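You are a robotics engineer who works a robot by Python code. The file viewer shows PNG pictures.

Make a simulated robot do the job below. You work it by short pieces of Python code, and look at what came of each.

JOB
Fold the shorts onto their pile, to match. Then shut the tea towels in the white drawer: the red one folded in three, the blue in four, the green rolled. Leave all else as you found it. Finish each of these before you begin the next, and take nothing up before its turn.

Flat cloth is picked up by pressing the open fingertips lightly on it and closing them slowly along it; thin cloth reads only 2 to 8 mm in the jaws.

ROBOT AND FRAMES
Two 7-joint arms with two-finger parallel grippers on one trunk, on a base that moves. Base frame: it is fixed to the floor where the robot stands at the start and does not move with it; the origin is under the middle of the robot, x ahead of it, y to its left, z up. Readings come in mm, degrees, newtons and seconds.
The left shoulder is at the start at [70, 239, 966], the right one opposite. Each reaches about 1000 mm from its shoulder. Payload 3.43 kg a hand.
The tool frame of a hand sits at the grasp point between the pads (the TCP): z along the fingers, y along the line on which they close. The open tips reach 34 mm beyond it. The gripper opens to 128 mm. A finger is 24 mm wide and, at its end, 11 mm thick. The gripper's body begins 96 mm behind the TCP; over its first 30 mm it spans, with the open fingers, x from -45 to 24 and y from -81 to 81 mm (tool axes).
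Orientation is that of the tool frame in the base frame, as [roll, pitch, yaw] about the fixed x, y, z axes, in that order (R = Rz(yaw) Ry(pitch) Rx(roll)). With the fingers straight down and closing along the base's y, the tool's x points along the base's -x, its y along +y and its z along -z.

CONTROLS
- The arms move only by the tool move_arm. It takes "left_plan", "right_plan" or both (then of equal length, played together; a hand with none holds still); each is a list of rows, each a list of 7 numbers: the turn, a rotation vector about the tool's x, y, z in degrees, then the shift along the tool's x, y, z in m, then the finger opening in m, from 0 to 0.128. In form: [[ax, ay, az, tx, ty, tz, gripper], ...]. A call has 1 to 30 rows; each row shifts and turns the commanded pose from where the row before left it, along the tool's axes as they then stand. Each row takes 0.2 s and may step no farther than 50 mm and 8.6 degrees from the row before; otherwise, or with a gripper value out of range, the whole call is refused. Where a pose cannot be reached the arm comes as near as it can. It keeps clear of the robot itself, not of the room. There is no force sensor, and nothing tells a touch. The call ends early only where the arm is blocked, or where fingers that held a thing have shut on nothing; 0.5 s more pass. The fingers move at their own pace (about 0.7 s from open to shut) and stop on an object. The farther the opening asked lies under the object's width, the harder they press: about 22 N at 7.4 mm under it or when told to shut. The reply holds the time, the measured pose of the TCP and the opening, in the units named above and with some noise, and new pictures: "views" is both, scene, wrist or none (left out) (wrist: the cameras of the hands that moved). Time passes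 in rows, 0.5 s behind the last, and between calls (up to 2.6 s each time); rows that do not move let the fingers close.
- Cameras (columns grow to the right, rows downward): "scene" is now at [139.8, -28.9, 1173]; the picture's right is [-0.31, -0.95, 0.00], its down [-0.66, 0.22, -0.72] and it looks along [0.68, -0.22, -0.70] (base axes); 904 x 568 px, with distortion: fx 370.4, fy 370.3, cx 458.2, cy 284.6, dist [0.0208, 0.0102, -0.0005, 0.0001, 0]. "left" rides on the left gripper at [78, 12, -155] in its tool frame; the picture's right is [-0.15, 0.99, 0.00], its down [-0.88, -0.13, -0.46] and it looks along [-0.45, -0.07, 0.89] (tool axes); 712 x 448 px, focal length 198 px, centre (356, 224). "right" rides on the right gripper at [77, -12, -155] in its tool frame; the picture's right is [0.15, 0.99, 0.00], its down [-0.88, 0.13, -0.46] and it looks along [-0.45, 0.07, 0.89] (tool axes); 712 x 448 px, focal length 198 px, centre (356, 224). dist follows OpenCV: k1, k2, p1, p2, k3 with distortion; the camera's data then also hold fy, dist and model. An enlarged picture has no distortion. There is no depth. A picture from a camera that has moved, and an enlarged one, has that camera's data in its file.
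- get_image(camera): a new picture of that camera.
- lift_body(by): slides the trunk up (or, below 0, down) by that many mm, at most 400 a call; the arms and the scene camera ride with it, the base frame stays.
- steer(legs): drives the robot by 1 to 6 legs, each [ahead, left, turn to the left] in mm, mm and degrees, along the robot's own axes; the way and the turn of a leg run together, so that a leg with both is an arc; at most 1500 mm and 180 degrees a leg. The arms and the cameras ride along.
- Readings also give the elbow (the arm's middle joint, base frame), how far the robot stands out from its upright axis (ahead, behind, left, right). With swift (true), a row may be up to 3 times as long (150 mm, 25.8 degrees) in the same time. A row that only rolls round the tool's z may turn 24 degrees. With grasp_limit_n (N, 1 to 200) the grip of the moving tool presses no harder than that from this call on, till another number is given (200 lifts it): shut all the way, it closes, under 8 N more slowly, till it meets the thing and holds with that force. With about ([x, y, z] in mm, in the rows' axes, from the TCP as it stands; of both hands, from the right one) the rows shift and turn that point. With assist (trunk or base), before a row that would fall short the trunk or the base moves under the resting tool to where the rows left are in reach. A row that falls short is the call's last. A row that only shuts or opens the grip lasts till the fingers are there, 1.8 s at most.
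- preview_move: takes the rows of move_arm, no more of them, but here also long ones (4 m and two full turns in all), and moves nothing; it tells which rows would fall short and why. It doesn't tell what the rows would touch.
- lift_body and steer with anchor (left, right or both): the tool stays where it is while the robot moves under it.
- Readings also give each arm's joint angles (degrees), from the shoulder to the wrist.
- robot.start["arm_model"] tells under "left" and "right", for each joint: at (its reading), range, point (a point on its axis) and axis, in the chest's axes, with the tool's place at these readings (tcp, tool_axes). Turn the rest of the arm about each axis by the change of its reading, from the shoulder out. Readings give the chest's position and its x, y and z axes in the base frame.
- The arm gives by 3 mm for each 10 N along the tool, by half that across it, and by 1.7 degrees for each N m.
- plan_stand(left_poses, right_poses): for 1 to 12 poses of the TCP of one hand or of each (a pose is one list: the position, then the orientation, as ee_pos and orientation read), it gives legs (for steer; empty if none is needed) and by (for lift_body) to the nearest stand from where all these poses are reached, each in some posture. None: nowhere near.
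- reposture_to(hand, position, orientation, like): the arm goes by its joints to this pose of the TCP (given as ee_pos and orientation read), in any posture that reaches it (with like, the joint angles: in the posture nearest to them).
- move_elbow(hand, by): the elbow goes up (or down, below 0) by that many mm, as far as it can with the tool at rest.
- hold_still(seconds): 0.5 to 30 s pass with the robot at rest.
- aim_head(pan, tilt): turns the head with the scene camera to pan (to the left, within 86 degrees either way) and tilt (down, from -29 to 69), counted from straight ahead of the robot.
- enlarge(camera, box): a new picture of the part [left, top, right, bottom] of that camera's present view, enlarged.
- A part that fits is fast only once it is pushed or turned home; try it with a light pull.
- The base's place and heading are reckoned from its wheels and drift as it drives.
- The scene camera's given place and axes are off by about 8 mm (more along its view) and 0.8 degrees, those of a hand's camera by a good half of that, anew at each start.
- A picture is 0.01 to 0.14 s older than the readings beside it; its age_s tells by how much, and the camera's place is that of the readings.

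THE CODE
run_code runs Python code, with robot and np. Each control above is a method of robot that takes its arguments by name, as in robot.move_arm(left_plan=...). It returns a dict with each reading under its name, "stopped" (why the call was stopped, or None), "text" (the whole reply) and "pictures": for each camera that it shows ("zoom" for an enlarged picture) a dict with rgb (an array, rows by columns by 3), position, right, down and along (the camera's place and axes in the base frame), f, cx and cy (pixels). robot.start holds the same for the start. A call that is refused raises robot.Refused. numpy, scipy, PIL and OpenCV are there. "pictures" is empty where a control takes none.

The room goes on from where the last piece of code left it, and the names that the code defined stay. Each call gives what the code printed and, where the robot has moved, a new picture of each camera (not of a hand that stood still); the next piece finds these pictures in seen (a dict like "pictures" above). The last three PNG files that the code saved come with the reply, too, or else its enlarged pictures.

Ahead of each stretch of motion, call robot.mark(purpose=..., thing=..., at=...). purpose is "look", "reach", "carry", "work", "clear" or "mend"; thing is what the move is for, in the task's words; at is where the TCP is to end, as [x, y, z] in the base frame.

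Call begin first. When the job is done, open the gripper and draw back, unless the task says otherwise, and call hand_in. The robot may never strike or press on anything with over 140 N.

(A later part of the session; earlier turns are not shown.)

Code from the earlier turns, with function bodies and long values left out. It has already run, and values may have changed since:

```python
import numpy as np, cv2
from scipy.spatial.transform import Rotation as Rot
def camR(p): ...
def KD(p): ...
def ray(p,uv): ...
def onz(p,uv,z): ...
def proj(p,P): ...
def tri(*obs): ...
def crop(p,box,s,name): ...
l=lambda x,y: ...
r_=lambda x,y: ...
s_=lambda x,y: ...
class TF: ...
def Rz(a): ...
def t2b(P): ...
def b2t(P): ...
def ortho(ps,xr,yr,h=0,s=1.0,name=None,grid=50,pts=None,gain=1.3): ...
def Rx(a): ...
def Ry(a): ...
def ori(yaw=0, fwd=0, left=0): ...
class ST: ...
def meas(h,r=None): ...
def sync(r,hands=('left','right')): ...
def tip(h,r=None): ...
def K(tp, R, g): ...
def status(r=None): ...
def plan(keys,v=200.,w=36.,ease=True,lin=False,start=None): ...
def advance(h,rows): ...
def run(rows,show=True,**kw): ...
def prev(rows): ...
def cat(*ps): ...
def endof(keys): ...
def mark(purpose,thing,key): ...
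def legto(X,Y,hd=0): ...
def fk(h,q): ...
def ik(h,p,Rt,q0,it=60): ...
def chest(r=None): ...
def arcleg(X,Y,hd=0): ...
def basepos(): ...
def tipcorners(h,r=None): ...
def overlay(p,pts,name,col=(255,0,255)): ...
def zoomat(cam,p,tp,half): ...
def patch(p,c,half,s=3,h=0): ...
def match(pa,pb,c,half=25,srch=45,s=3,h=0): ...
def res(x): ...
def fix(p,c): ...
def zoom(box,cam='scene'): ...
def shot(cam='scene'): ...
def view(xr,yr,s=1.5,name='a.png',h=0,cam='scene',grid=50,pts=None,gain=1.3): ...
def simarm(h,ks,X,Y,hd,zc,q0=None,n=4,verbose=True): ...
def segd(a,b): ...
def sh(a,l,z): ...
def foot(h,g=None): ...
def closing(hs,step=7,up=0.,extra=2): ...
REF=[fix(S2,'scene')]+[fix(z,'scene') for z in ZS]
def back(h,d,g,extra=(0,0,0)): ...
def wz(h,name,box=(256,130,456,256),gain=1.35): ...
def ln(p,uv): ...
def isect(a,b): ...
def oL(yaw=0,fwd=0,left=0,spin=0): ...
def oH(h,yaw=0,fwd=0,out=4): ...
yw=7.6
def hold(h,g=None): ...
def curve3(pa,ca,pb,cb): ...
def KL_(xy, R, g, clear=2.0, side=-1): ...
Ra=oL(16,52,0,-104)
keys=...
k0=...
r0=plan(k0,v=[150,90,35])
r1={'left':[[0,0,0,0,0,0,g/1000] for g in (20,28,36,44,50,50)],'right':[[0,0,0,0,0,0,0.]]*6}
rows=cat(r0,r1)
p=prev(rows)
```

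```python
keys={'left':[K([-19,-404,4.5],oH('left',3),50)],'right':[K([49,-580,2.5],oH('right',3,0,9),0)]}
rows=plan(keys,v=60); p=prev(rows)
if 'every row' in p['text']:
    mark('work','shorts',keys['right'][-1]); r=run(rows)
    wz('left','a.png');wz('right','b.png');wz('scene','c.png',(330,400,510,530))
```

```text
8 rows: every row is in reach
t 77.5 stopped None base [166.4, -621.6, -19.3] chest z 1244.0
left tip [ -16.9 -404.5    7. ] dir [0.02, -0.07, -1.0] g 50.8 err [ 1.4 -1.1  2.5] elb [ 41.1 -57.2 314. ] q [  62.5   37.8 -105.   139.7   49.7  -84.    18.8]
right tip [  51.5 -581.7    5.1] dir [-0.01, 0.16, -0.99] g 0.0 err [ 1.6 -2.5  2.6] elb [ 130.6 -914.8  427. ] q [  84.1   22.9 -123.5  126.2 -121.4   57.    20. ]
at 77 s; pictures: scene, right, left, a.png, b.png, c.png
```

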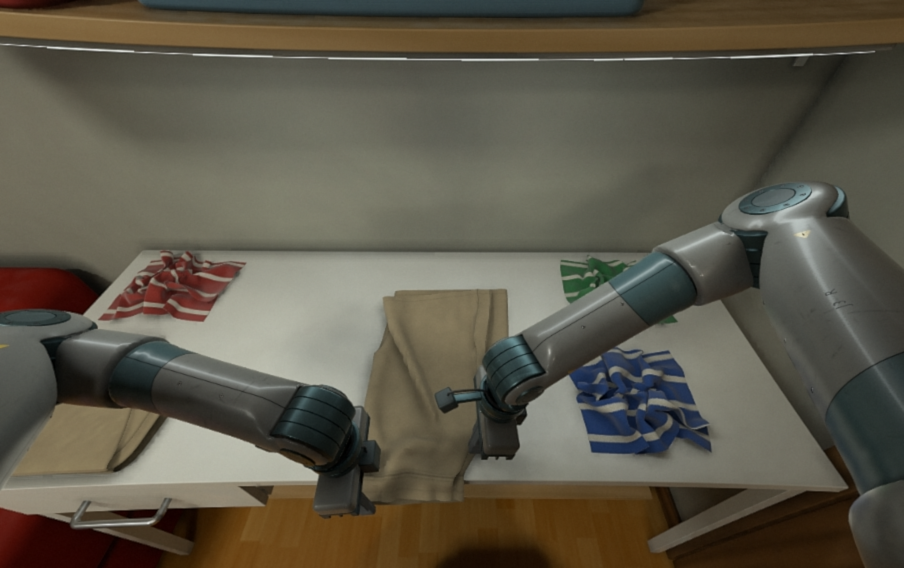

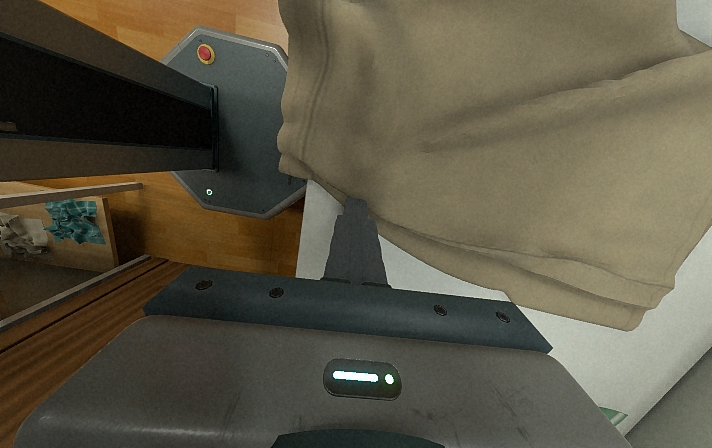

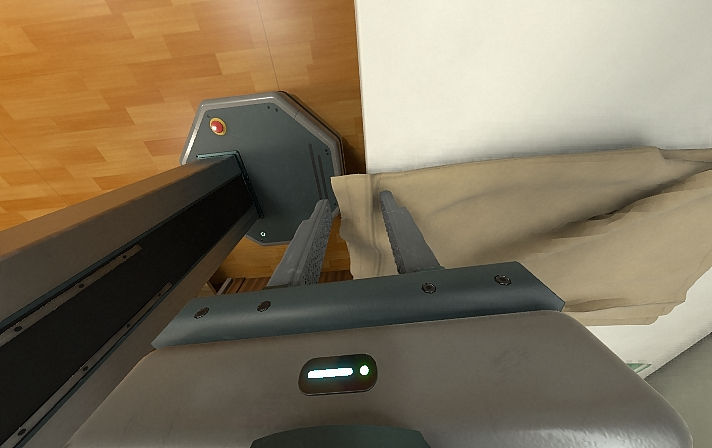

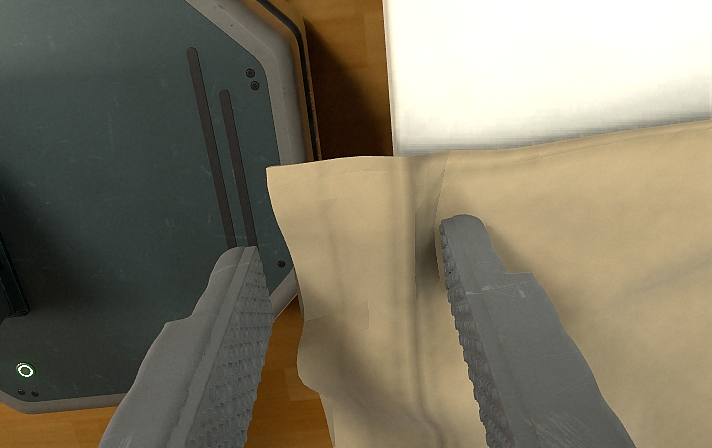

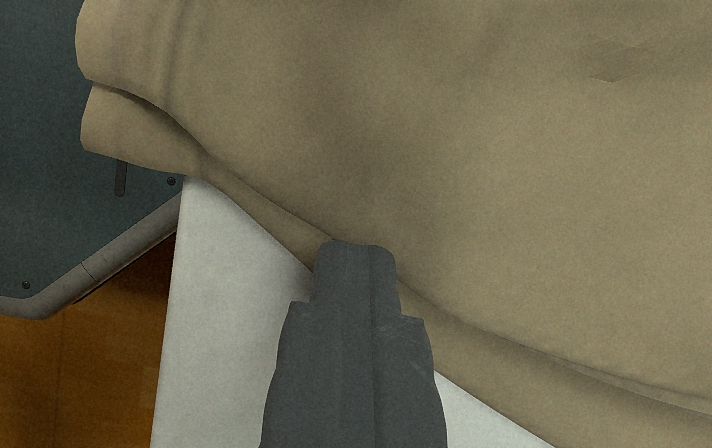

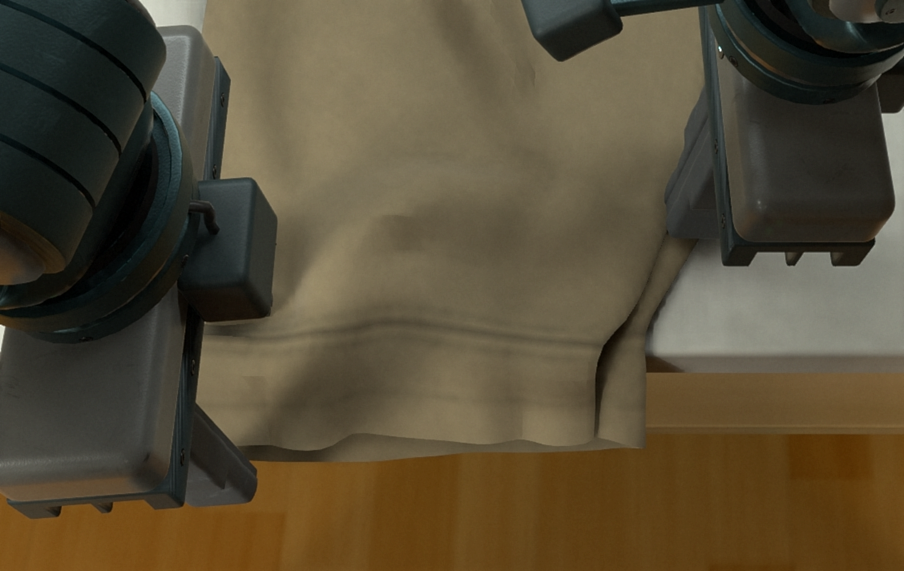

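```python
view((-70,200),(-660,-330),s=2.6,name='a.png',cam='scene',h=5,gain=1.4,grid=25)
for h,Y0 in (('left',-405),('right',-535)):
    ks=[K([-150,Y0,60],oH(h,0,10),60),K([-80,Y0,10],oH(h,0,58),60),K([-5,Y0,2],oH(h,0,58),60),K([50,Y0,250],oH(h,0,52),0),K([60,Y0,495],oH(h,0,45),0)]
    simarm(h,ks,-505,-533,0,1244,n=8)
keys={'left':[K([-19,-404,30],oH('left',3),50),K([-5,-395,70],oH('left',2,0),60)],'right':[K([50,-580,30],oH('right',3,0,8),0),K([45,-570,70],oH('right',2,8,5),60)]}
rows=plan(keys,v=120); p=prev(rows)
```

```text
left tip [-150. -405.   60.] err 13 q [  48.   37.  -79.  142.   49. -104.    5.] elb [-165.  -63.  247.] wr [-180. -393.  322.]
left tip [ -80. -405.   10.] err 0 q [-10.  30. -51. 134. -38. -69. -30.] elb [-485. -102.  104.] wr [-308. -386.  153.]
left tip [  -5. -405.    2.] err 0 q [ -1.  28. -49. 127. -29. -67. -31.] elb [-425. -111.   97.] wr [-233. -386.  145.]
left tip [  50. -405.  250.] err 19 q [  19.  -17.  -12.  142.  -19. -112.  -96.] elb [-275. -422.  111.] wr [-141. -398.  421.]
left tip [  60. -405.  495.] err 112 q [  43.  -21.  -13.  142.  -29. -113. -100.] elb [-145. -453.  217.] wr [-148. -415.  553.]
right tip [-150. -535.   60.] err 0 q [  85.   10. -119.  135. -126.   77.   42.] elb [ -15. -817.  436.] wr [-197. -554.  325.]
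right tip [ -80. -535.   10.] err 13 q [  73.  -10. -145.  125. -162.  113.   66.] elb [ -45. -679.  341.] wr [-299. -542.  165.]
right tip [  -5. -535.    2.] err 14 q [  78.   -7. -145.  118. -162.  102.   63.] elb [ -30. -698.  375.] wr [-230. -537.  155.]
right tip [  50. -535.  250.] err 0 q [ 112.    5. -126.  136. -140.   86.   52.] elb [ -34. -781.  632.] wr [-162. -554.  416.]
right tip [  60. -535.  495.] err 0 q [ 139.   18. -108.  124.  -98.   70.   17.] elb [-156. -873.  794.] wr [-130. -554.  685.]
4 rows: every row is in reach
at 77 s; pictures: scene, a.png
```

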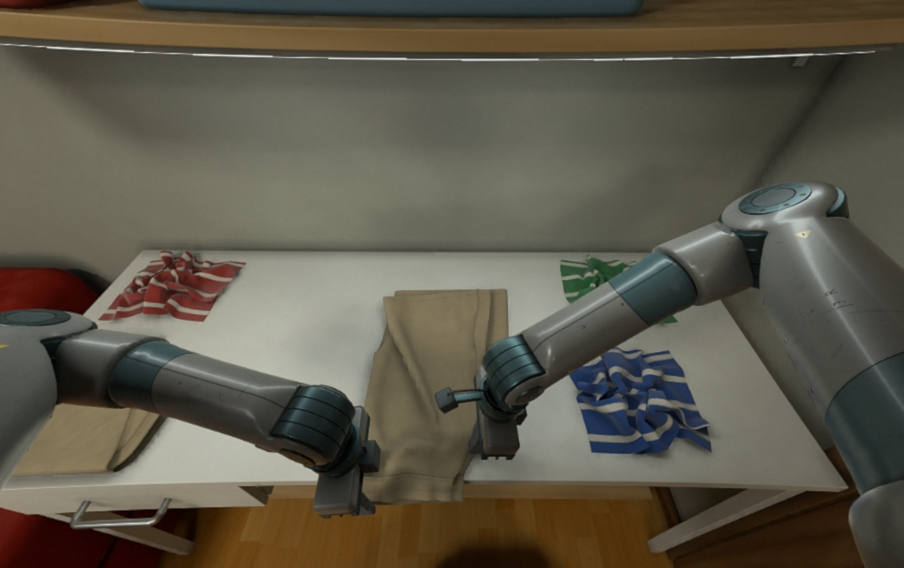

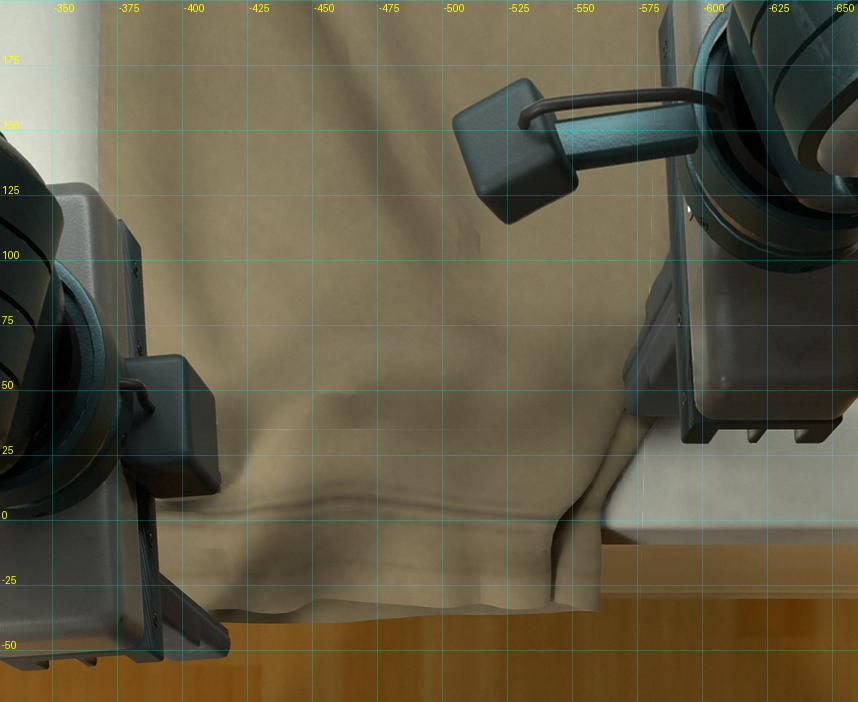

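```python
def shifted(keys,d): return {h:[(k[0]+Rz(TF.ang)@np.array(d,float),k[1],k[2]) for k in keys[h]] for h in keys}
def prevkeys(keys):
    rows={}
    for h in keys:
        p,R=ST.cmd[h]; rows[h]=[]
        for k in keys[h]:
            rows[h].append([*map(float,np.degrees(Rot.from_matrix(R.T@k[1]).as_rotvec())),*map(float,R.T@(k[0]-p)/1000),k[2]/1000]); p,R=k[0],k[1]
    r=robot.preview_move(**{h+'_plan':rows[h] for h in rows}); print(r['text']); return r
for bx in (-500,-540):
  ks={}
  for h,Y0,Y1 in (('left',-400,278),('right',-527,151)):
    a=[K([-80,Y0,10],oH(h,0,50,20),60),K([-5,Y0,2],oH(h,0,50,20),60),K([50,Y0,250],oH(h,0,47,20),0),K([bx+345+205,Y0,495],oH(h,0,45,20),0)]
    simarm(h,a,bx,-533,0,1244,n=8)
    b=[K([212,Y1,480],oH(h,0,45,20),0),K([110,Y1,380],oH(h,0,25,20),0),K([15,Y1,280],oH(h,0,0,20),0),K([140,Y1,190],oH(h,0,-15,20),0),K([250,Y1,50],oH(h,0,-25,20),0)]
    if bx==-540: simarm(h,b,-345,10,0,1244,n=8)
    ks[h]=keys[h]+shifted({h:a},[-345-bx,0,0])[h]+shifted({h:b},[0,-543,0])[h]
  prevkeys(ks)
```

```text
left tip [ -80. -400.   10.] err 0 q [ 32.  52. -96. 137. -25. -67.   6.] elb [-284.   24.  238.] wr [-274. -308.  173.]
left tip [  -5. -400.    2.] err 0 q [ 39.  50. -94. 129. -16. -60.   6.] elb [-248.   16.  252.] wr [-199. -308.  165.]
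left tip [  50. -400.  250.] err 14 q [ 56.  50. -61. 142.  38. -79. -17.] elb [-177.   15.  331.] wr [-117. -304.  426.]
left tip [  50. -400.  495.] err 0 q [  78.   33.  -32.  136.   72. -113.  -17.] elb [-66. -76. 436.] wr [-129. -308.  674.]
right tip [ -80. -527.   10.] err 45 q [  81.   -9. -145.  131. -162.   99.   67.] elb [ -22. -690.  398.] wr [-270. -562.  206.]
right tip [  -5. -527.    2.] err 47 q [  86.   -4. -145.  123. -162.   84.   63.] elb [ -10. -721.  435.] wr [-192. -561.  199.]
right tip [  50. -527.  250.] err 0 q [ 119.   11. -136.  139. -158.   64.   58.] elb [ -51. -831.  673.] wr [-136. -619.  423.]
right tip [  50. -527.  495.] err 0 q [ 161.   13. -138.  131. -110.   24.   32.] elb [-277. -844.  880.] wr [-130. -619.  674.]
left hand would fall short: row 3, 4, 5, 6, 7, 8, 9, 10 (row 3: joint 4 at its end (1 is at the shoulder); short by 88.0 mm and 51.0 degrees; another posture of the arm reaches the last pose; with assist the robot looks for a place from which the rows are in reach)
right hand would fall short: row 3, 4, 5 (row 3: joint 5 at its end (1 is at the shoulder); short by 34.0 mm and 19.0 degrees; another posture of the arm reaches the last pose; with assist the robot looks for a place from which the rows are in reach)
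left tip [ -80. -400.   10.] err 0 q [  50.   49. -112.  133.  -22.  -68.   17.] elb [-248.   11.  283.] wr [-274. -308.  173.]
left tip [  -5. -400.    2.] err 0 q [  56.   47. -110.  124.  -15.  -58.   18.] elb [-220.    1.  302.] wr [-199. -308.  165.]
left tip [  50. -400.  250.] err 0 q [  90.   51. -103.  138.   31.  -62.    5.] elb [-182.   23.  480.] wr [-136. -308.  423.]
left tip [  10. -400.  495.] err 0 q [122.  52. -90. 136.  79. -69.  -6.] elb [-227.   24.  640.] wr [-169. -308.  674.]
left tip [212. 278. 480.] err 0 q [  63.   47.  -12.  133.   78. -109.  -37.] elb [  2. 557. 379.] wr [ 33. 370. 659.]
left tip [110. 278. 380.] err 0 q [  53.   51.   -9.  141.   95. -113.  -23.] elb [-42. 582. 350.] wr [  3. 370. 610.]
left tip [ 15. 278. 280.] err 1 q [  38.   55.  -11.  142.  106. -112.  -16.] elb [-97. 598. 311.] wr [ 17. 371. 534.]
left tip [140. 278. 190.] err 0 q [  45.   46.  -32.  109.   93. -113.  -34.] elb [-41. 548. 287.] wr [206. 370. 435.]
left tip [250. 278.  50.] err 0 q [  51.   31.  -43.   66.   79. -110.  -60.] elb [ 30. 454. 268.] wr [357. 370. 280.]
right tip [ -80. -527.   10.] err 46 q [  85.   -6. -145.  127. -162.   91.   66.] elb [ -54. -706.  424.] wr [-269. -562.  206.]
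right tip [  -5. -527.    2.] err 47 q [  89.   -2. -145.  118. -162.   76.   61.] elb [ -47. -736.  452.] wr [-190. -563.  199.]
right tip [  50. -527.  250.] err 0 q [ 107.   22. -122.  133. -152.   65.   36.] elb [ -80. -907.  592.] wr [-136. -619.  423.]
right tip [  10. -527.  495.] err 0 q [ 140.   27. -111.  131. -105.   54.   17.] elb [-209. -938.  782.] wr [-169. -619.  674.]
right tip [212. 151. 480.] err 0 q [ 123.   10.  -95.  118. -110.   70.   20.] elb [  79. -271.  721.] wr [ 33.  59. 659.]
right tip [110. 151. 380.] err 0 q [117.   8. -93. 125. -99.  69.  29.] elb [ 104. -256.  680.] wr [  3.  59. 610.]
right tip [ 15. 151. 280.] err 0 q [104.   7. -95. 126. -90.  62.  31.] elb [ 138. -252.  589.] wr [ 15.  59. 534.]
right tip [140. 151. 190.] err 0 q [ 89.  10. -97.  96. -74.  64.  -7.] elb [ 149. -272.  477.] wr [206.  59. 435.]
right tip [250. 151.  50.] err 0 q [ 74.  -3. -96.  47. -65.  76. -42.] elb [ 131. -177.  369.] wr [357.  59. 280.]
left hand would fall short: row 3 (row 3: joint 4 at its end (1 is at the shoulder); short by 110.0 mm and 49.0 degrees; another posture of the arm reaches the last pose; with assist the robot looks for a place from which the rows are in reach)
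right hand would fall short: row 3, 4, 5 (row 3: joint 5 at its end (1 is at the shoulder); short by 38.0 mm and 18.0 degrees; another posture of the arm reaches the last pose; with assist the robot looks for a place from which the rows are in reach)
at 77 s; pictures: scene
```

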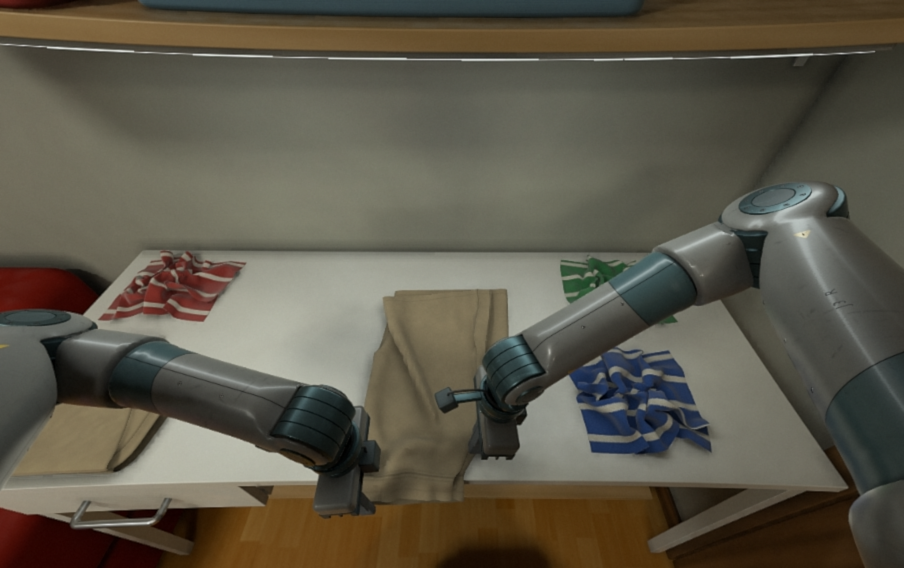

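```python
keys={'left':[K([-17,-404,35],oH('left',3),50),K([25,-390,65],oH('left',2,0),60),K([85,-375,70],oH('left',0,8,8),60)],'right':[K([52,-581,35],oH('right',3,0,8),0),K([75,-595,95],oH('right',2,4,6),60),K([110,-610,130],oH('right',0,8,6),60)]}
rows=plan(keys,v=150); p=prev(rows)
if 'every row' in p['text']:
    mark('reach','shorts',keys['left'][-1]); r=run(rows)
    b,hd=basepos(); r=robot.steer(legs=[arcleg(-540,-500,0)]); sync(r); status(); print(basepos())
def oS(h,yaw=0,fwd=0,out=0,spin=90): return oL(yaw,fwd,-out,-spin) if h=='left' else oL(yaw,fwd,out,spin)
q=np.array(ST.last['right_joint angles']); q0=q.copy(); q0[4]+=180; q0[5]*=-1
kk=K([-85,-570,115],oS('right',0,30,15),60)
simarm('right',[kk,K([-80,-527,10],oS('right',0,50,20),60),K([-5,-527,2],oS('right',0,50,20),60)],*basepos()[0],0,1244,q0=q0,n=8);
```

```text
7 rows: every row is in reach
t 80.1 stopped None base [166.5, -621.7, -19.3] chest z 1245.0
left tip [  83.8 -375.4   69.2] dir [0.14, -0.14, -0.98] g 59.8 err [-1.2  0.  -0.8] elb [ 25.8  -4.3 385. ] q [ 72.   47.  -99.4 137.   56.2 -76.4   3.1]
right tip [ 111.4 -611.9  129.3] dir [0.13, 0.1, -0.99] g 60.2 err [ 0.9 -2.3 -0.7] elb [ 120.6 -943.8  538. ] q [  99.7   27.2 -118.9  132.3 -110.7   62.8   19.2]
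t 82.4 stopped None base [-2.8, -529.4, -19.2] chest z 1245.0
left tip [-112.3 -342.2   68.2] dir [0.14, -0.14, -0.98] g 59.8 err [0. 0. 0.] elb [-171.5   29.4  384. ] q [ 71.9  47.  -99.5 136.9  56.2 -76.3   3.1]
right tip [ -84.3 -578.7  128.8] dir [0.13, 0.1, -0.99] g 60.2 err [0. 0. 0.] elb [ -75.4 -910.7  538. ] q [  99.7   27.2 -118.9  132.3 -110.6   62.8   19.1]
(array([-535.1, -502. ]), 0.10000000000000142)
right tip [ -85. -570.  115.] err 11 q [  89.   29. -122.  142.   30.  -73.   33.] elb [ -83. -928.  462.] wr [-201. -635.  340.]
right tip [ -80. -527.   10.] err 0 q [  67.   22. -133.  131.  -14.  -87.   38.] elb [-104. -880.  307.] wr [-274. -619.  173.]
right tip [  -5. -527.    2.] err 0 q [  72.   23. -131.  122.  -10.  -74.   39.] elb [ -92. -888.  341.] wr [-199. -619.  165.]
at 82 s; pictures: scene, right, left
```

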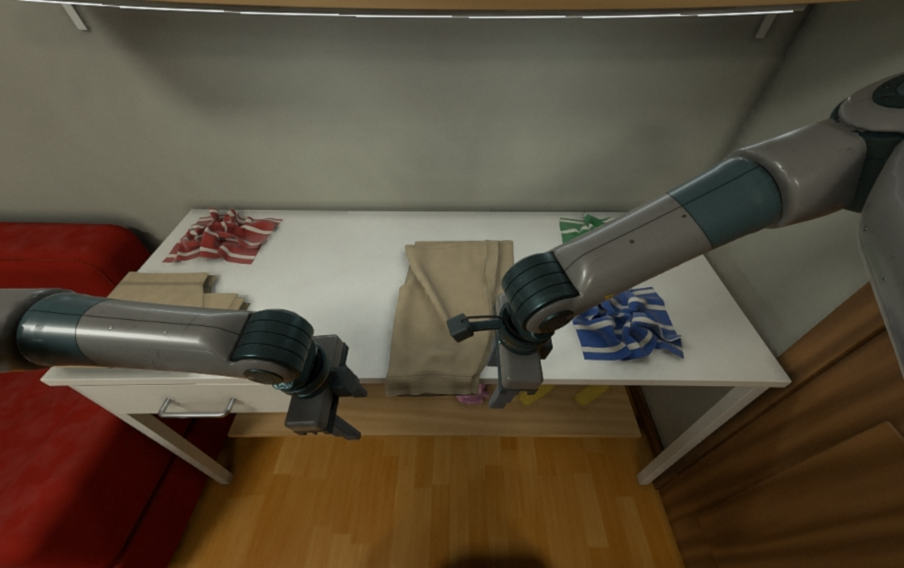

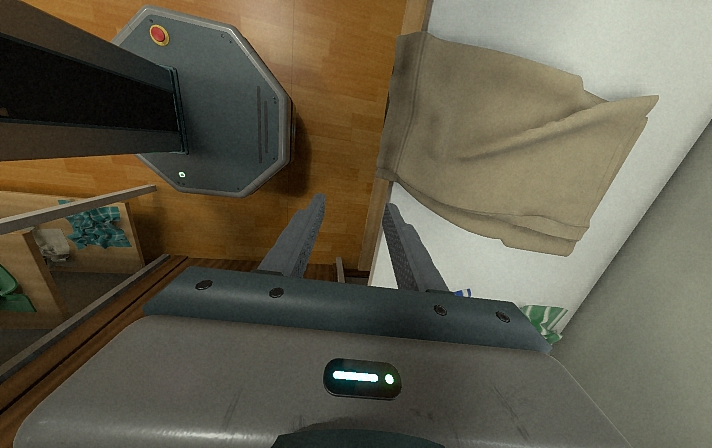

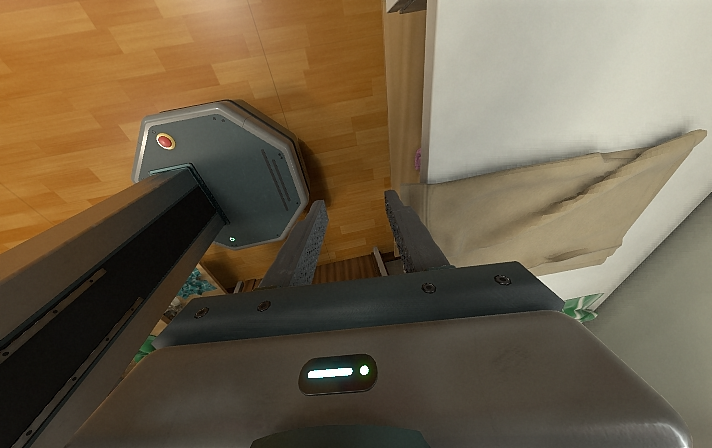

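```python
keys={'left':[K([-100,-365,22],oS('left',0,25,14),60),K([-90,-390,8],oS('left',0,50,20),60)]}
rows=plan(keys,v=150); p=prev(rows)
if 'every row' in p['text']:
    mark('reach','shorts',keys['left'][-1]); r=run(rows)
    kk=K([-50,-610,110],oS('right',0,20,12),60)
    simarm('right',[kk],*basepos()[0],0,1244,q0=[85,35,-115,135,45,-72,15],n=8)
    mark('reach','shorts',kk)
    try:
        r=robot.reposture_to(hand='right',position=[float(x) for x in kk[0]],orientation=[float(x) for x in Rot.from_matrix(kk[1]).as_euler('xyz',degrees=True)],like=[85,35,-112,137,45,-72,20]); sync(r,['right']); status(); print(r['text'][-300:])
    except robot.Refused as e: print('refused',e)
```

```text
8 rows: every row is in reach
t 84.6 stopped None base [-2.7, -529.4, -19.2] chest z 1245.9
left tip [ -90.5 -389.9    8.6] dir [0.72, -0.34, -0.61] g 59.8 err [-0.3  0.3  0.7] elb [-260.7   29.9  253. ] q [  43.4   47.1 -106.6  134.7  -22.8  -70.5   12.1]
right tip [ -84.7 -578.6  129.1] dir [0.13, 0.1, -0.99] g 60.2 err [-0.4  0.2  0.3] elb [ -74.4 -910.3  538. ] q [  99.6   27.2 -118.9  132.2 -110.8   62.7   19.1]
right tip [ -50. -610.  110.] err 0 q [  87.   39. -112.  135.   47.  -67.   15.] elb [-120. -989.  456.] wr [-140. -666.  358.]
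t 89.4 stopped None base [-2.7, -529.4, -19.2] chest z 1245.9
left tip [ -90.5 -390.7    8.2] dir [0.72, -0.34, -0.61] g 59.8 err [-0.6 -0.5  0.3] elb [-260.3   29.   252. ] q [  43.3   47.  -106.5  134.6  -22.8  -70.4   12.1]
right tip [ -50.2 -610.2  109.9] dir [0.34, 0.21, -0.92] g 60.2 err [0. 0. 0.] elb [-120.6 -993.3  446. ] q [  84.9   40.  -110.3  136.4   46.5  -69.4   14.3]
.0, 1204.0]
trunk travel left (down, up): [-725.0, 215.0]
robot x, y, heading: [-2.7, -529.4, -19.2]
stands out: [530.0, 300.0, 610.0, 570.0]
chest position: [-1.8, -530.5, 1245.9]
chest axes: [[0.9451, -0.3268, -0.0032], [0.3268, 0.9451, -0.0002], [0.0031, -0.0009, 1.0]]
head pan, tilt: [0.0, 47.1]
at 89 s; pictures: scene, right, left
```

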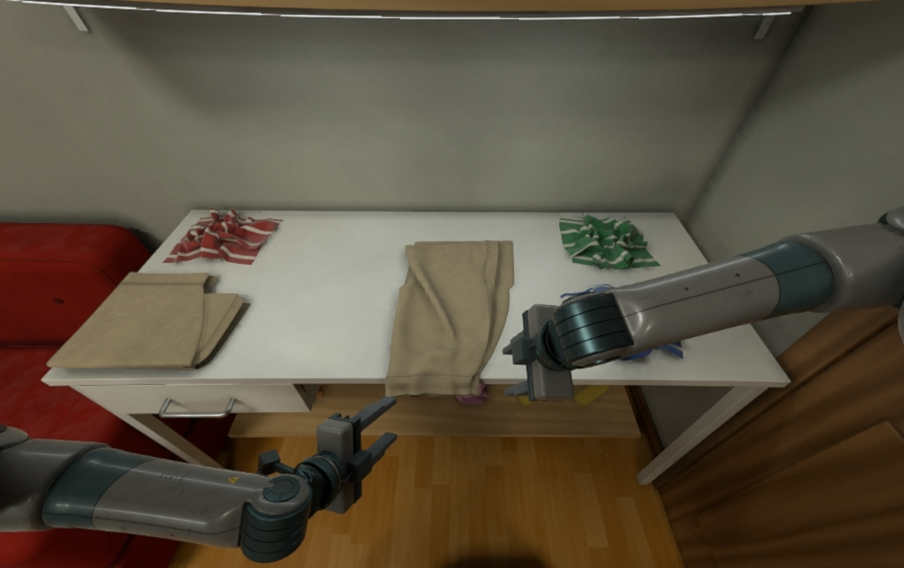

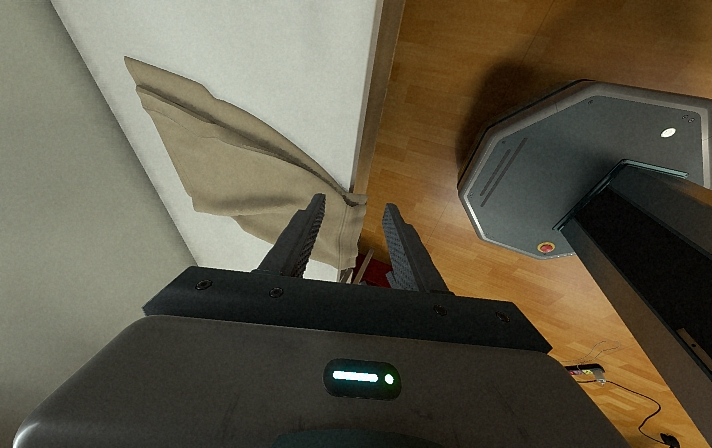

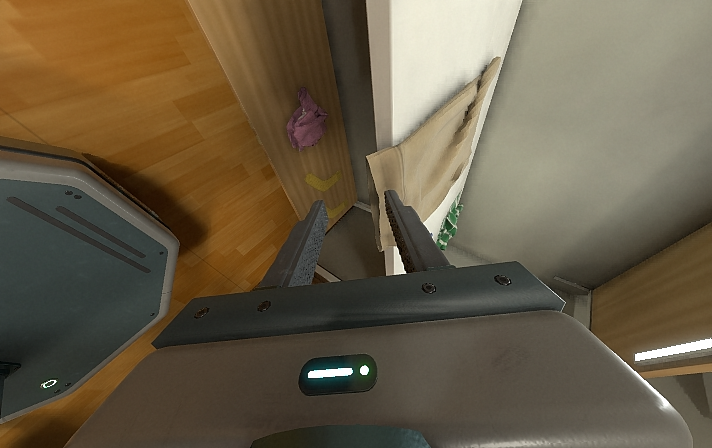

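```python
src11=r'''
def edges(zs):
    s=2; raw=ortho(zs,(-40,630),(-1240,360),s=s,grid=0).astype(float); g=raw.min(2)
    white=(raw.max(2)-raw.min(2)<0.2*raw.max(2))&(g>55)
    g=cv2.GaussianBlur(g,(0,0),1.0); out={'back':[],'left':[],'right':[]}
    for Y in range(-1150,300,25):
        u=int((360-Y)*s); col=g[:,u-6:u+6].mean(1); d=np.gradient(col); i0,i1=int(15*s),int(65*s); i=i0+np.argmax(d[i0:i1])
        if d[i]>2.5 and white[i+6:i+24,u-6:u+6].mean()>.95 and g[i+6:i+24,u].std()<8: out['back'].append((Y,630-(i+.5)/s))
    for X in range(10,580,15):
        v=int((630-X)*s); row=g[v-4:v+4].mean(0); d=np.gradient(row)
        i0,i1=int(15*s),int(65*s); i=i0+np.argmax(d[i0:i1])
        if d[i]>2.5 and white[v,i+6:i+24].mean()>.95 and g[v,i+6:i+24].std()<8: out['left'].append((X,360-(i+.5)/s))
        i0,i1=int((360+1176)*s),int((360+1226)*s); i=i0+np.argmin(d[i0:i1])
        if d[i]<-2 and white[v,i-24:i-6].mean()>.95 and g[v,i-24:i-6].std()<8: out['right'].append((X,360-(i+.5)/s))
    return {k:np.array(v).reshape(-1,2) for k,v in out.items()}
def fitback(b):
    best=None
    for i in range(len(b)):
        for j in range(i+3,len(b)):
            k=(b[j,1]-b[i,1])/(b[j,0]-b[i,0]); m=np.abs(b[:,1]-b[i,1]-k*(b[:,0]-b[i,0]))<1.0
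            if best is None or m.sum()>best.sum(): best=m
    return np.polyfit(b[best,0],b[best,1],1),best.sum(),np.ptp(b[best,0])
def register(apply=True,zs=None):
    zs=zs or view((-60,660),(-1230,400),s=0.95,grid=100,name=None)
    for it in range(2 if apply else 1):
        e=edges(zs); c,n,sp=fitback(e['back']); dy=[]
        for k,y0 in(('left',EDG[1]),('right',EDG[2])):
            if len(e[k])>=4:
                v=e[k][:,1]+c[0]*(e[k][:,0]-590); m=np.median(v); 
                if np.mean(np.abs(v-m)<2)>.5: dy.append(m-y0)
        print('back slope %.4f X0 %.1f n %d span %d'%(c[0],c[1],n,sp),'dy',np.array(dy))
        if apply:
            d=np.mean(dy) if dy else 0.; c0=t2b([np.polyval(c,-440),-440+d,0]); TF.ang-=np.degrees(np.arctan(c[0]-EDG[3])); TF.o=(c0-Rz(TF.ang)@np.array([EDG[0],-440,0]))[:2]
    return zs
EDG=[590.5,320.,-1201.,0.]
'''
open('h.py','a').write(src11); exec(src11)
register(False,REF); zs=register(False)
ortho(zs,(-80,660),(-1230,400),s=.95,grid=100,name='a.png');
```

```text
back slope -0.0011 X0 590.2 n 54 span 1425 dy [0.2 0.7]
back slope -0.0021 X0 587.3 n 57 span 1425 dy [-1.4 -0.7]
at 89 s; pictures: a.png
```

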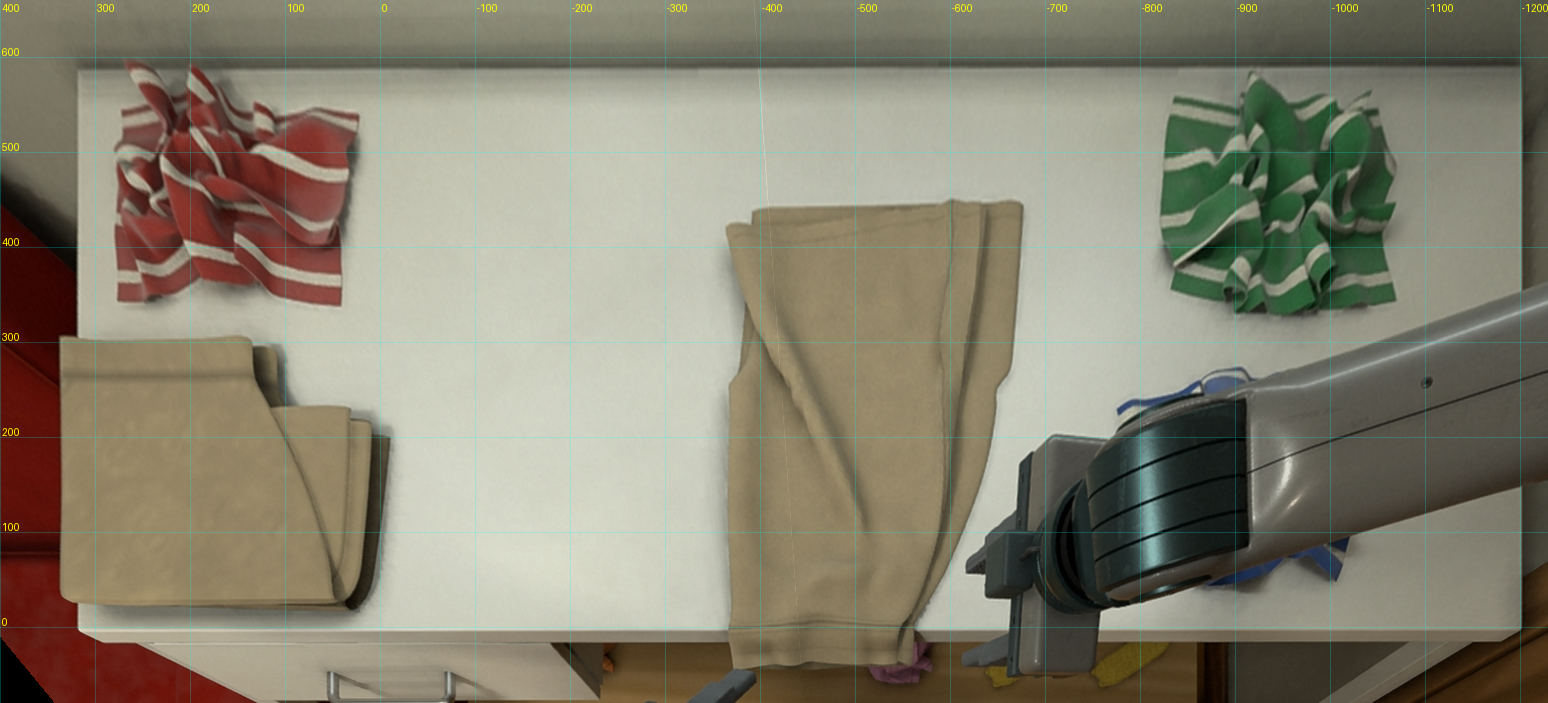

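```python
EDG=[590.7,320.2,-1200.3,-0.0011]; register(True,zs)
keys={'left':[K([-86,-390,7],oS('left',0,50,20),64),K([-82,-390,5],oS('left',0,50,20),64)],'right':[K([-80,-575,55],oS('right',0,35,16),64),K([-82,-533,5],oS('right',0,50,20),64)]}
rows=plan(keys,v=150); p=prev(rows)
if 'every row' in p['text']:
    mark('reach','shorts',keys['right'][-1]); r=run(rows)
    zl_=wz('left','a.png',(286,120,486,270));zr_=wz('right','b.png',(226,120,426,270));zs_=wz('scene','c.png',(360,340,520,440))
```

```text
back slope -0.0021 X0 587.3 n 57 span 1425 dy [-1.6 -1.4]
back slope -0.0011 X0 590.2 n 56 span 1425 dy [-0.2  0.3]
6 rows: every row is in reach
t 91.8 stopped None base [-2.7, -529.4, -19.2] chest z 1245.2
left tip [ -82.9 -390.2    5.2] dir [0.72, -0.34, -0.61] g 63.7 err [-0.8  0.1  0.3] elb [-254.8   30.1  251. ] q [  43.5   46.6 -106.2  133.8  -22.2  -69.8   12.2]
right tip [ -82.6 -533.     4.7] dir [0.72, 0.34, -0.61] g 64.0 err [-0.4  0.2 -0.1] elb [-151.2 -925.1  259. ] q [  56.4   29.5 -121.7  131.1  -18.   -84.2   25.1]
at 92 s; pictures: scene, right, left, a.png, b.png, c.png
```

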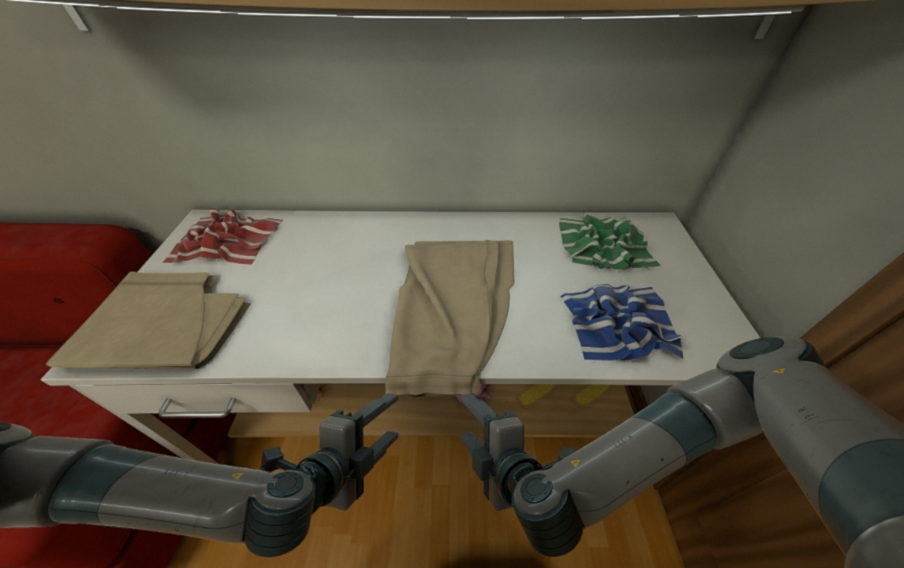

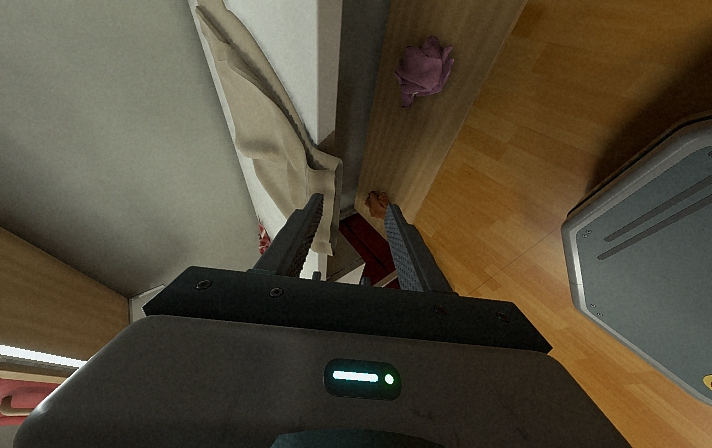

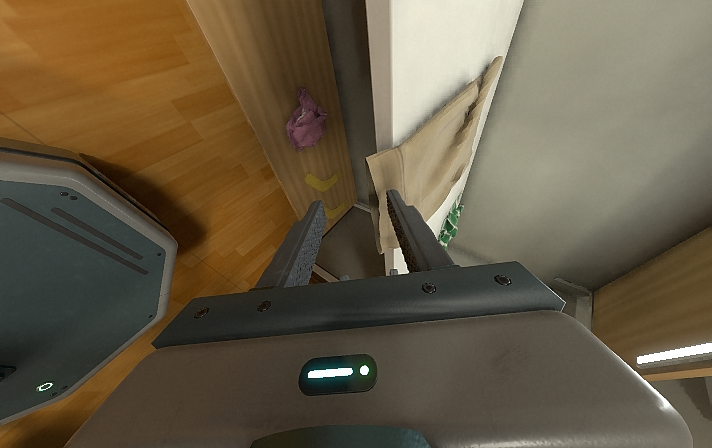

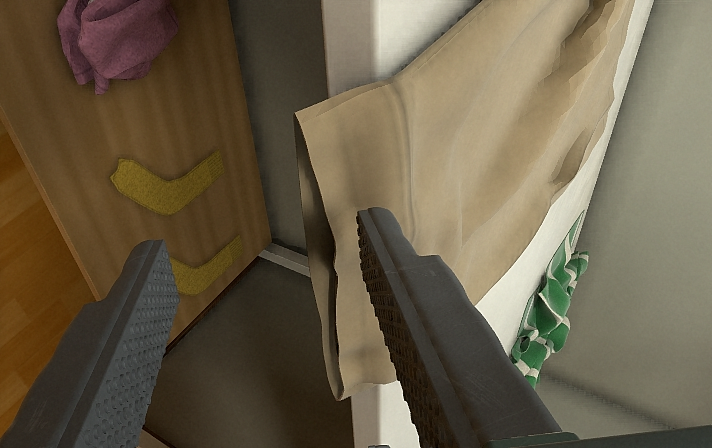

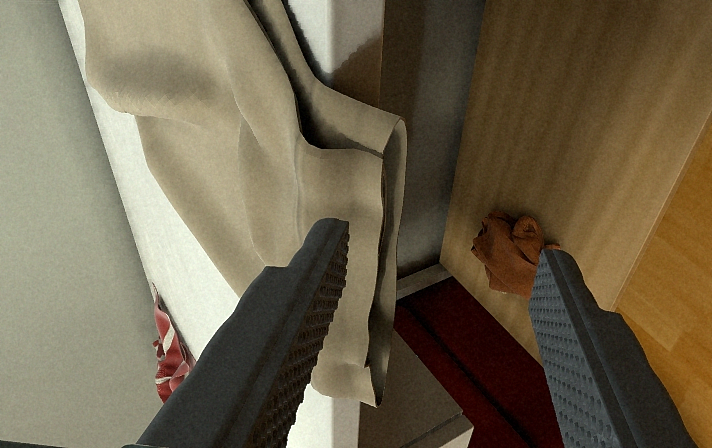

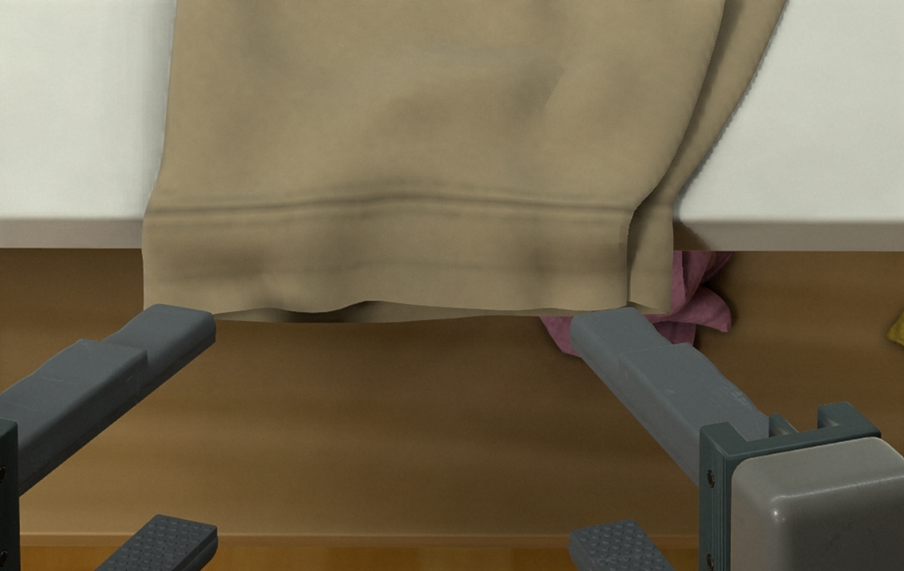

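```python
for o in [((zl_,(295,112)),(zr_,(379,405))),((zr_,(403,120)),(zs_,(671,313))),((zr_,(383,154)),(zs_,(627,303)))]:
    X,e=tri(*o); print(b2t(X),e)
print('edge',b2t(tri((zr_,(333,75)),(zs_,(676,212)))[0]))
curve3(zs_,[(300,322),(400,320),(550,316),(640,314)],zr_,[(403,120),(406,150),(398,260),(392,340),(382,400)])
print(np.array(foot('left')));print(np.array(foot('right')))
```

```text
[ -33.6 -367.9  -13.8] [1.0, 1.0]
[ -33.3 -558.   -10.9] [1.3, 1.3]
[ -31.  -542.5   -5.8] [0.1, 0.1]
edge [   2.5 -560.4   -2.1]
(300, 322) [ -30.6 -423.   -21.7] [0.2, 0.2] [392.2 337.2]
(400, 320) [ -30.3 -459.8  -20.5] [0.1, 0.1] [395.7 290.3]
(550, 316) [ -28.9 -514.9  -19.5] [0.1, 0.1] [402.4 199.3]
(640, 314) [ -29.9 -547.7  -16.1] [0.0, 0.0] [404.4 134.5]
[[-107.  -400.5  -17.5]
 [-101.2 -379.8  -22.3]
 [-113.5 -400.4  -25.1]
 [-107.6 -379.8  -30. ]
 [ -64.7 -400.6   32.7]
 [ -58.8 -380.    27.9]
 [ -58.2 -400.7   40.4]
 [ -52.4 -380.    35.5]]
[[ -64.1 -522.6   32.3]
 [ -58.4 -543.3   27.5]
 [ -57.7 -522.6   40. ]
 [ -51.9 -543.2   35.2]
 [-106.7 -522.7  -18.1]
 [-101.  -543.4  -22.9]
 [-113.2 -522.8  -25.7]
 [-107.4 -543.4  -30.5]]
at 92 s; pictures: none, as the robot has not moved
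```

```python
keys={'left':[K([-60,-386,-2],oS('left',0,50,20),80),K([-6,-386,0],oS('left',0,50,20),80)],'right':[K([-60,-530,-2],oS('right',0,50,20),80),K([-6,-529,0],oS('right',0,50,20),80)]}
rows=plan(keys,v=70); 
cl={h:[[0,0,0,0,0,0,0.]] for h in('left','right')}
mark('reach','shorts',keys['right'][-1]); r=run(rows)
mark('work','shorts',keys['right'][-1]); r=run(cl)
zl_=wz('left','a.png',(286,140,446,250));zr_=wz('right','b.png',(266,140,426,250));zs_=wz('scene','c.png',(360,340,520,440))
```

```text
t 93.9 stopped None base [-2.7, -529.4, -19.2] chest z 1245.8
left tip [  -6.2 -386.4   -0. ] dir [0.72, -0.34, -0.6] g 79.8 err [-0.3 -0.2 -0.1] elb [-227.5   24.8  274. ] q [  49.6   45.8 -103.7  125.2  -15.1  -60.6   12.6]
right tip [  -5.3 -529.5   -0.4] dir [0.72, 0.34, -0.61] g 80.1 err [ 0.6 -0.6 -0.2] elb [-129.7 -926.1  294. ] q [  62.3   29.6 -119.3  122.5  -11.5  -72.9   26.4]
t 95.8 stopped None base [-2.7, -529.4, -19.2] chest z 1245.9
left tip [  -3.6 -386.6    5.8] dir [0.73, -0.34, -0.59] g 7.3 err [ 1.7 -1.2  5.3] elb [-227.5   24.8  274. ] q [  49.5   45.9 -103.3  125.4  -15.8  -61.1   12.6]
right tip [  -3.8 -529.1    4. ] dir [0.73, 0.35, -0.59] g 12.2 err [ 1.8 -0.8  3.6] elb [-130.3 -927.4  293. ] q [  62.    29.8 -119.1  122.6  -12.8  -73.1   26.5]
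at 96 s; pictures: scene, right, left, a.png, b.png, c.png
```

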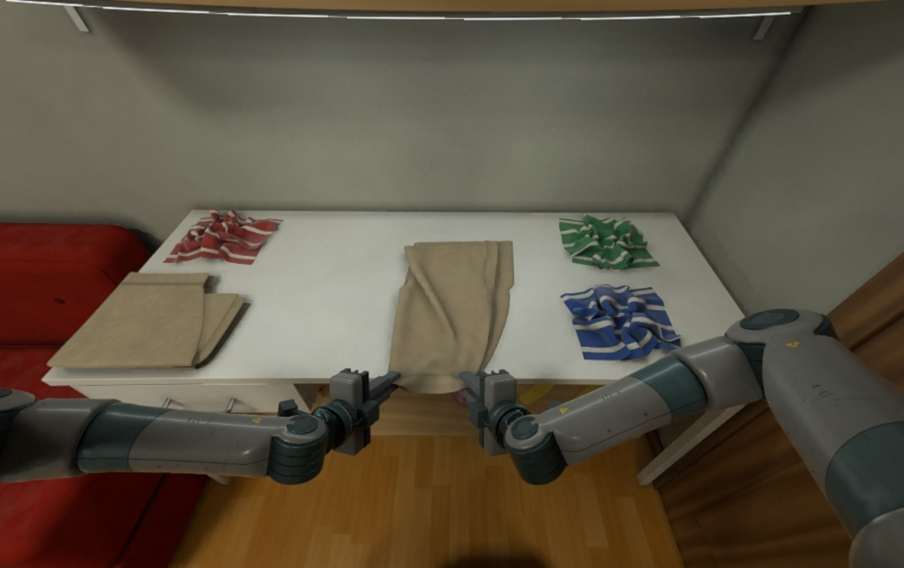

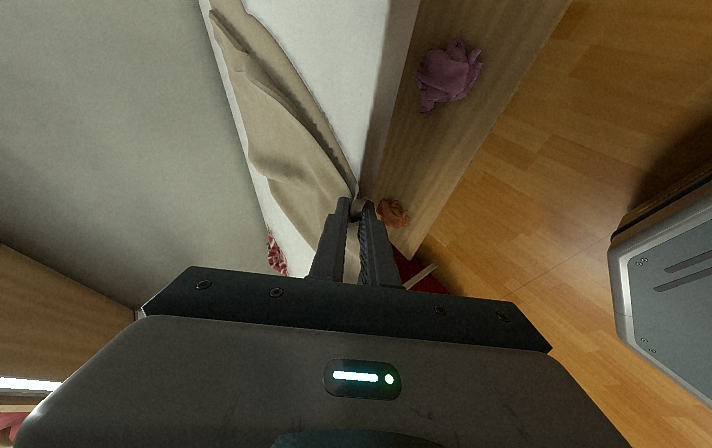

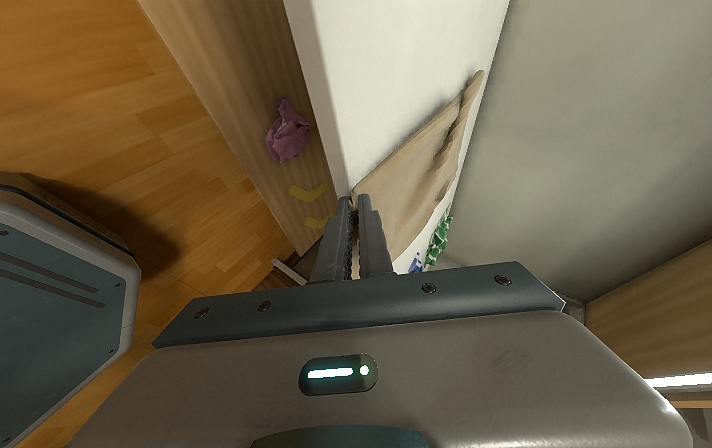

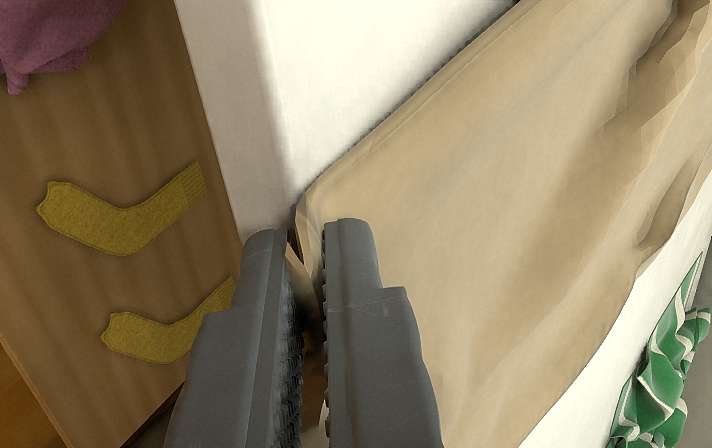

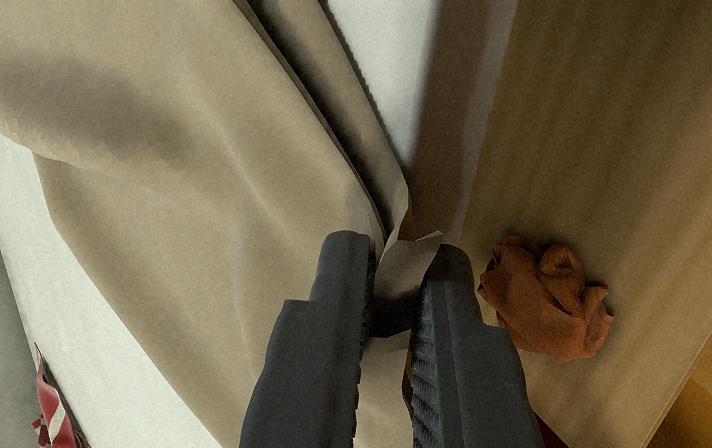

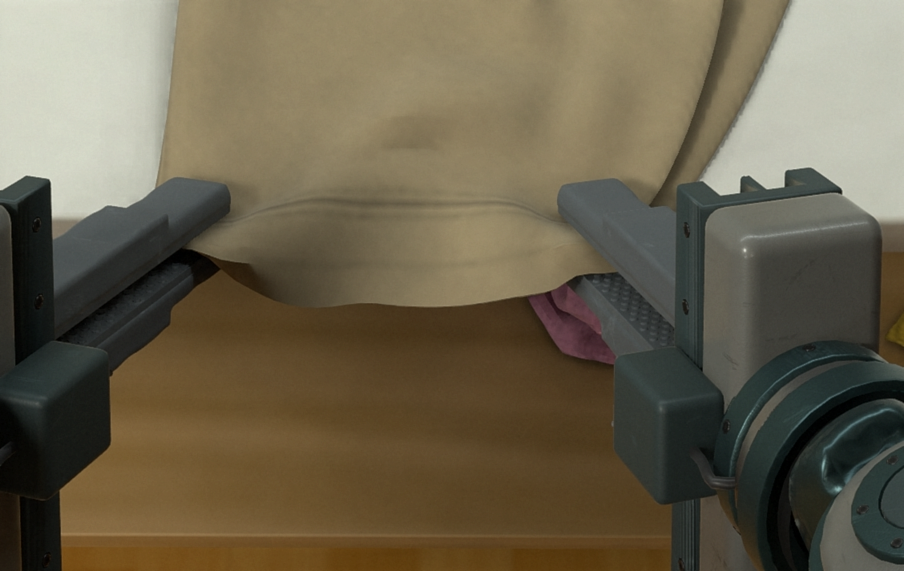

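```python
keys={'left':[K([-2,-386,30],oS('left',0,50,20),0),K([25,-386,130],oS('left',0,48,20),0)],'right':[K([-2,-529,30],oS('right',0,50,20),0),K([25,-529,130],oS('right',0,48,20),0)]}
mark('carry','shorts',keys['right'][-1]); r=run(plan(keys,v=[60,120]))
zl_=wz('left','a.png',(256,120,456,250));zr_=wz('right','b.png',(256,120,456,250));zs_=wz('scene','c.png',(360,290,520,400))
```

```text
t 98.7 stopped None base [-2.7, -529.4, -19.2] chest z 1245.1
left tip [  24.2 -386.6  129.8] dir [0.7, -0.34, -0.63] g 7.0 err [-0.9 -0.2 -0.2] elb [-185.7   38.4  359. ] q [  66.4   48.3 -100.4  136.8    7.9  -66.8    6.8]
right tip [  25.5 -529.1  128.9] dir [0.7, 0.34, -0.63] g 11.5 err [ 0.5 -0.4 -1.1] elb [ -97.3 -940.2  391. ] q [  77.2   32.1 -112.8  133.7    8.3  -75.2   21.8]
at 99 s; pictures: scene, right, left, a.png, b.png, c.png
```

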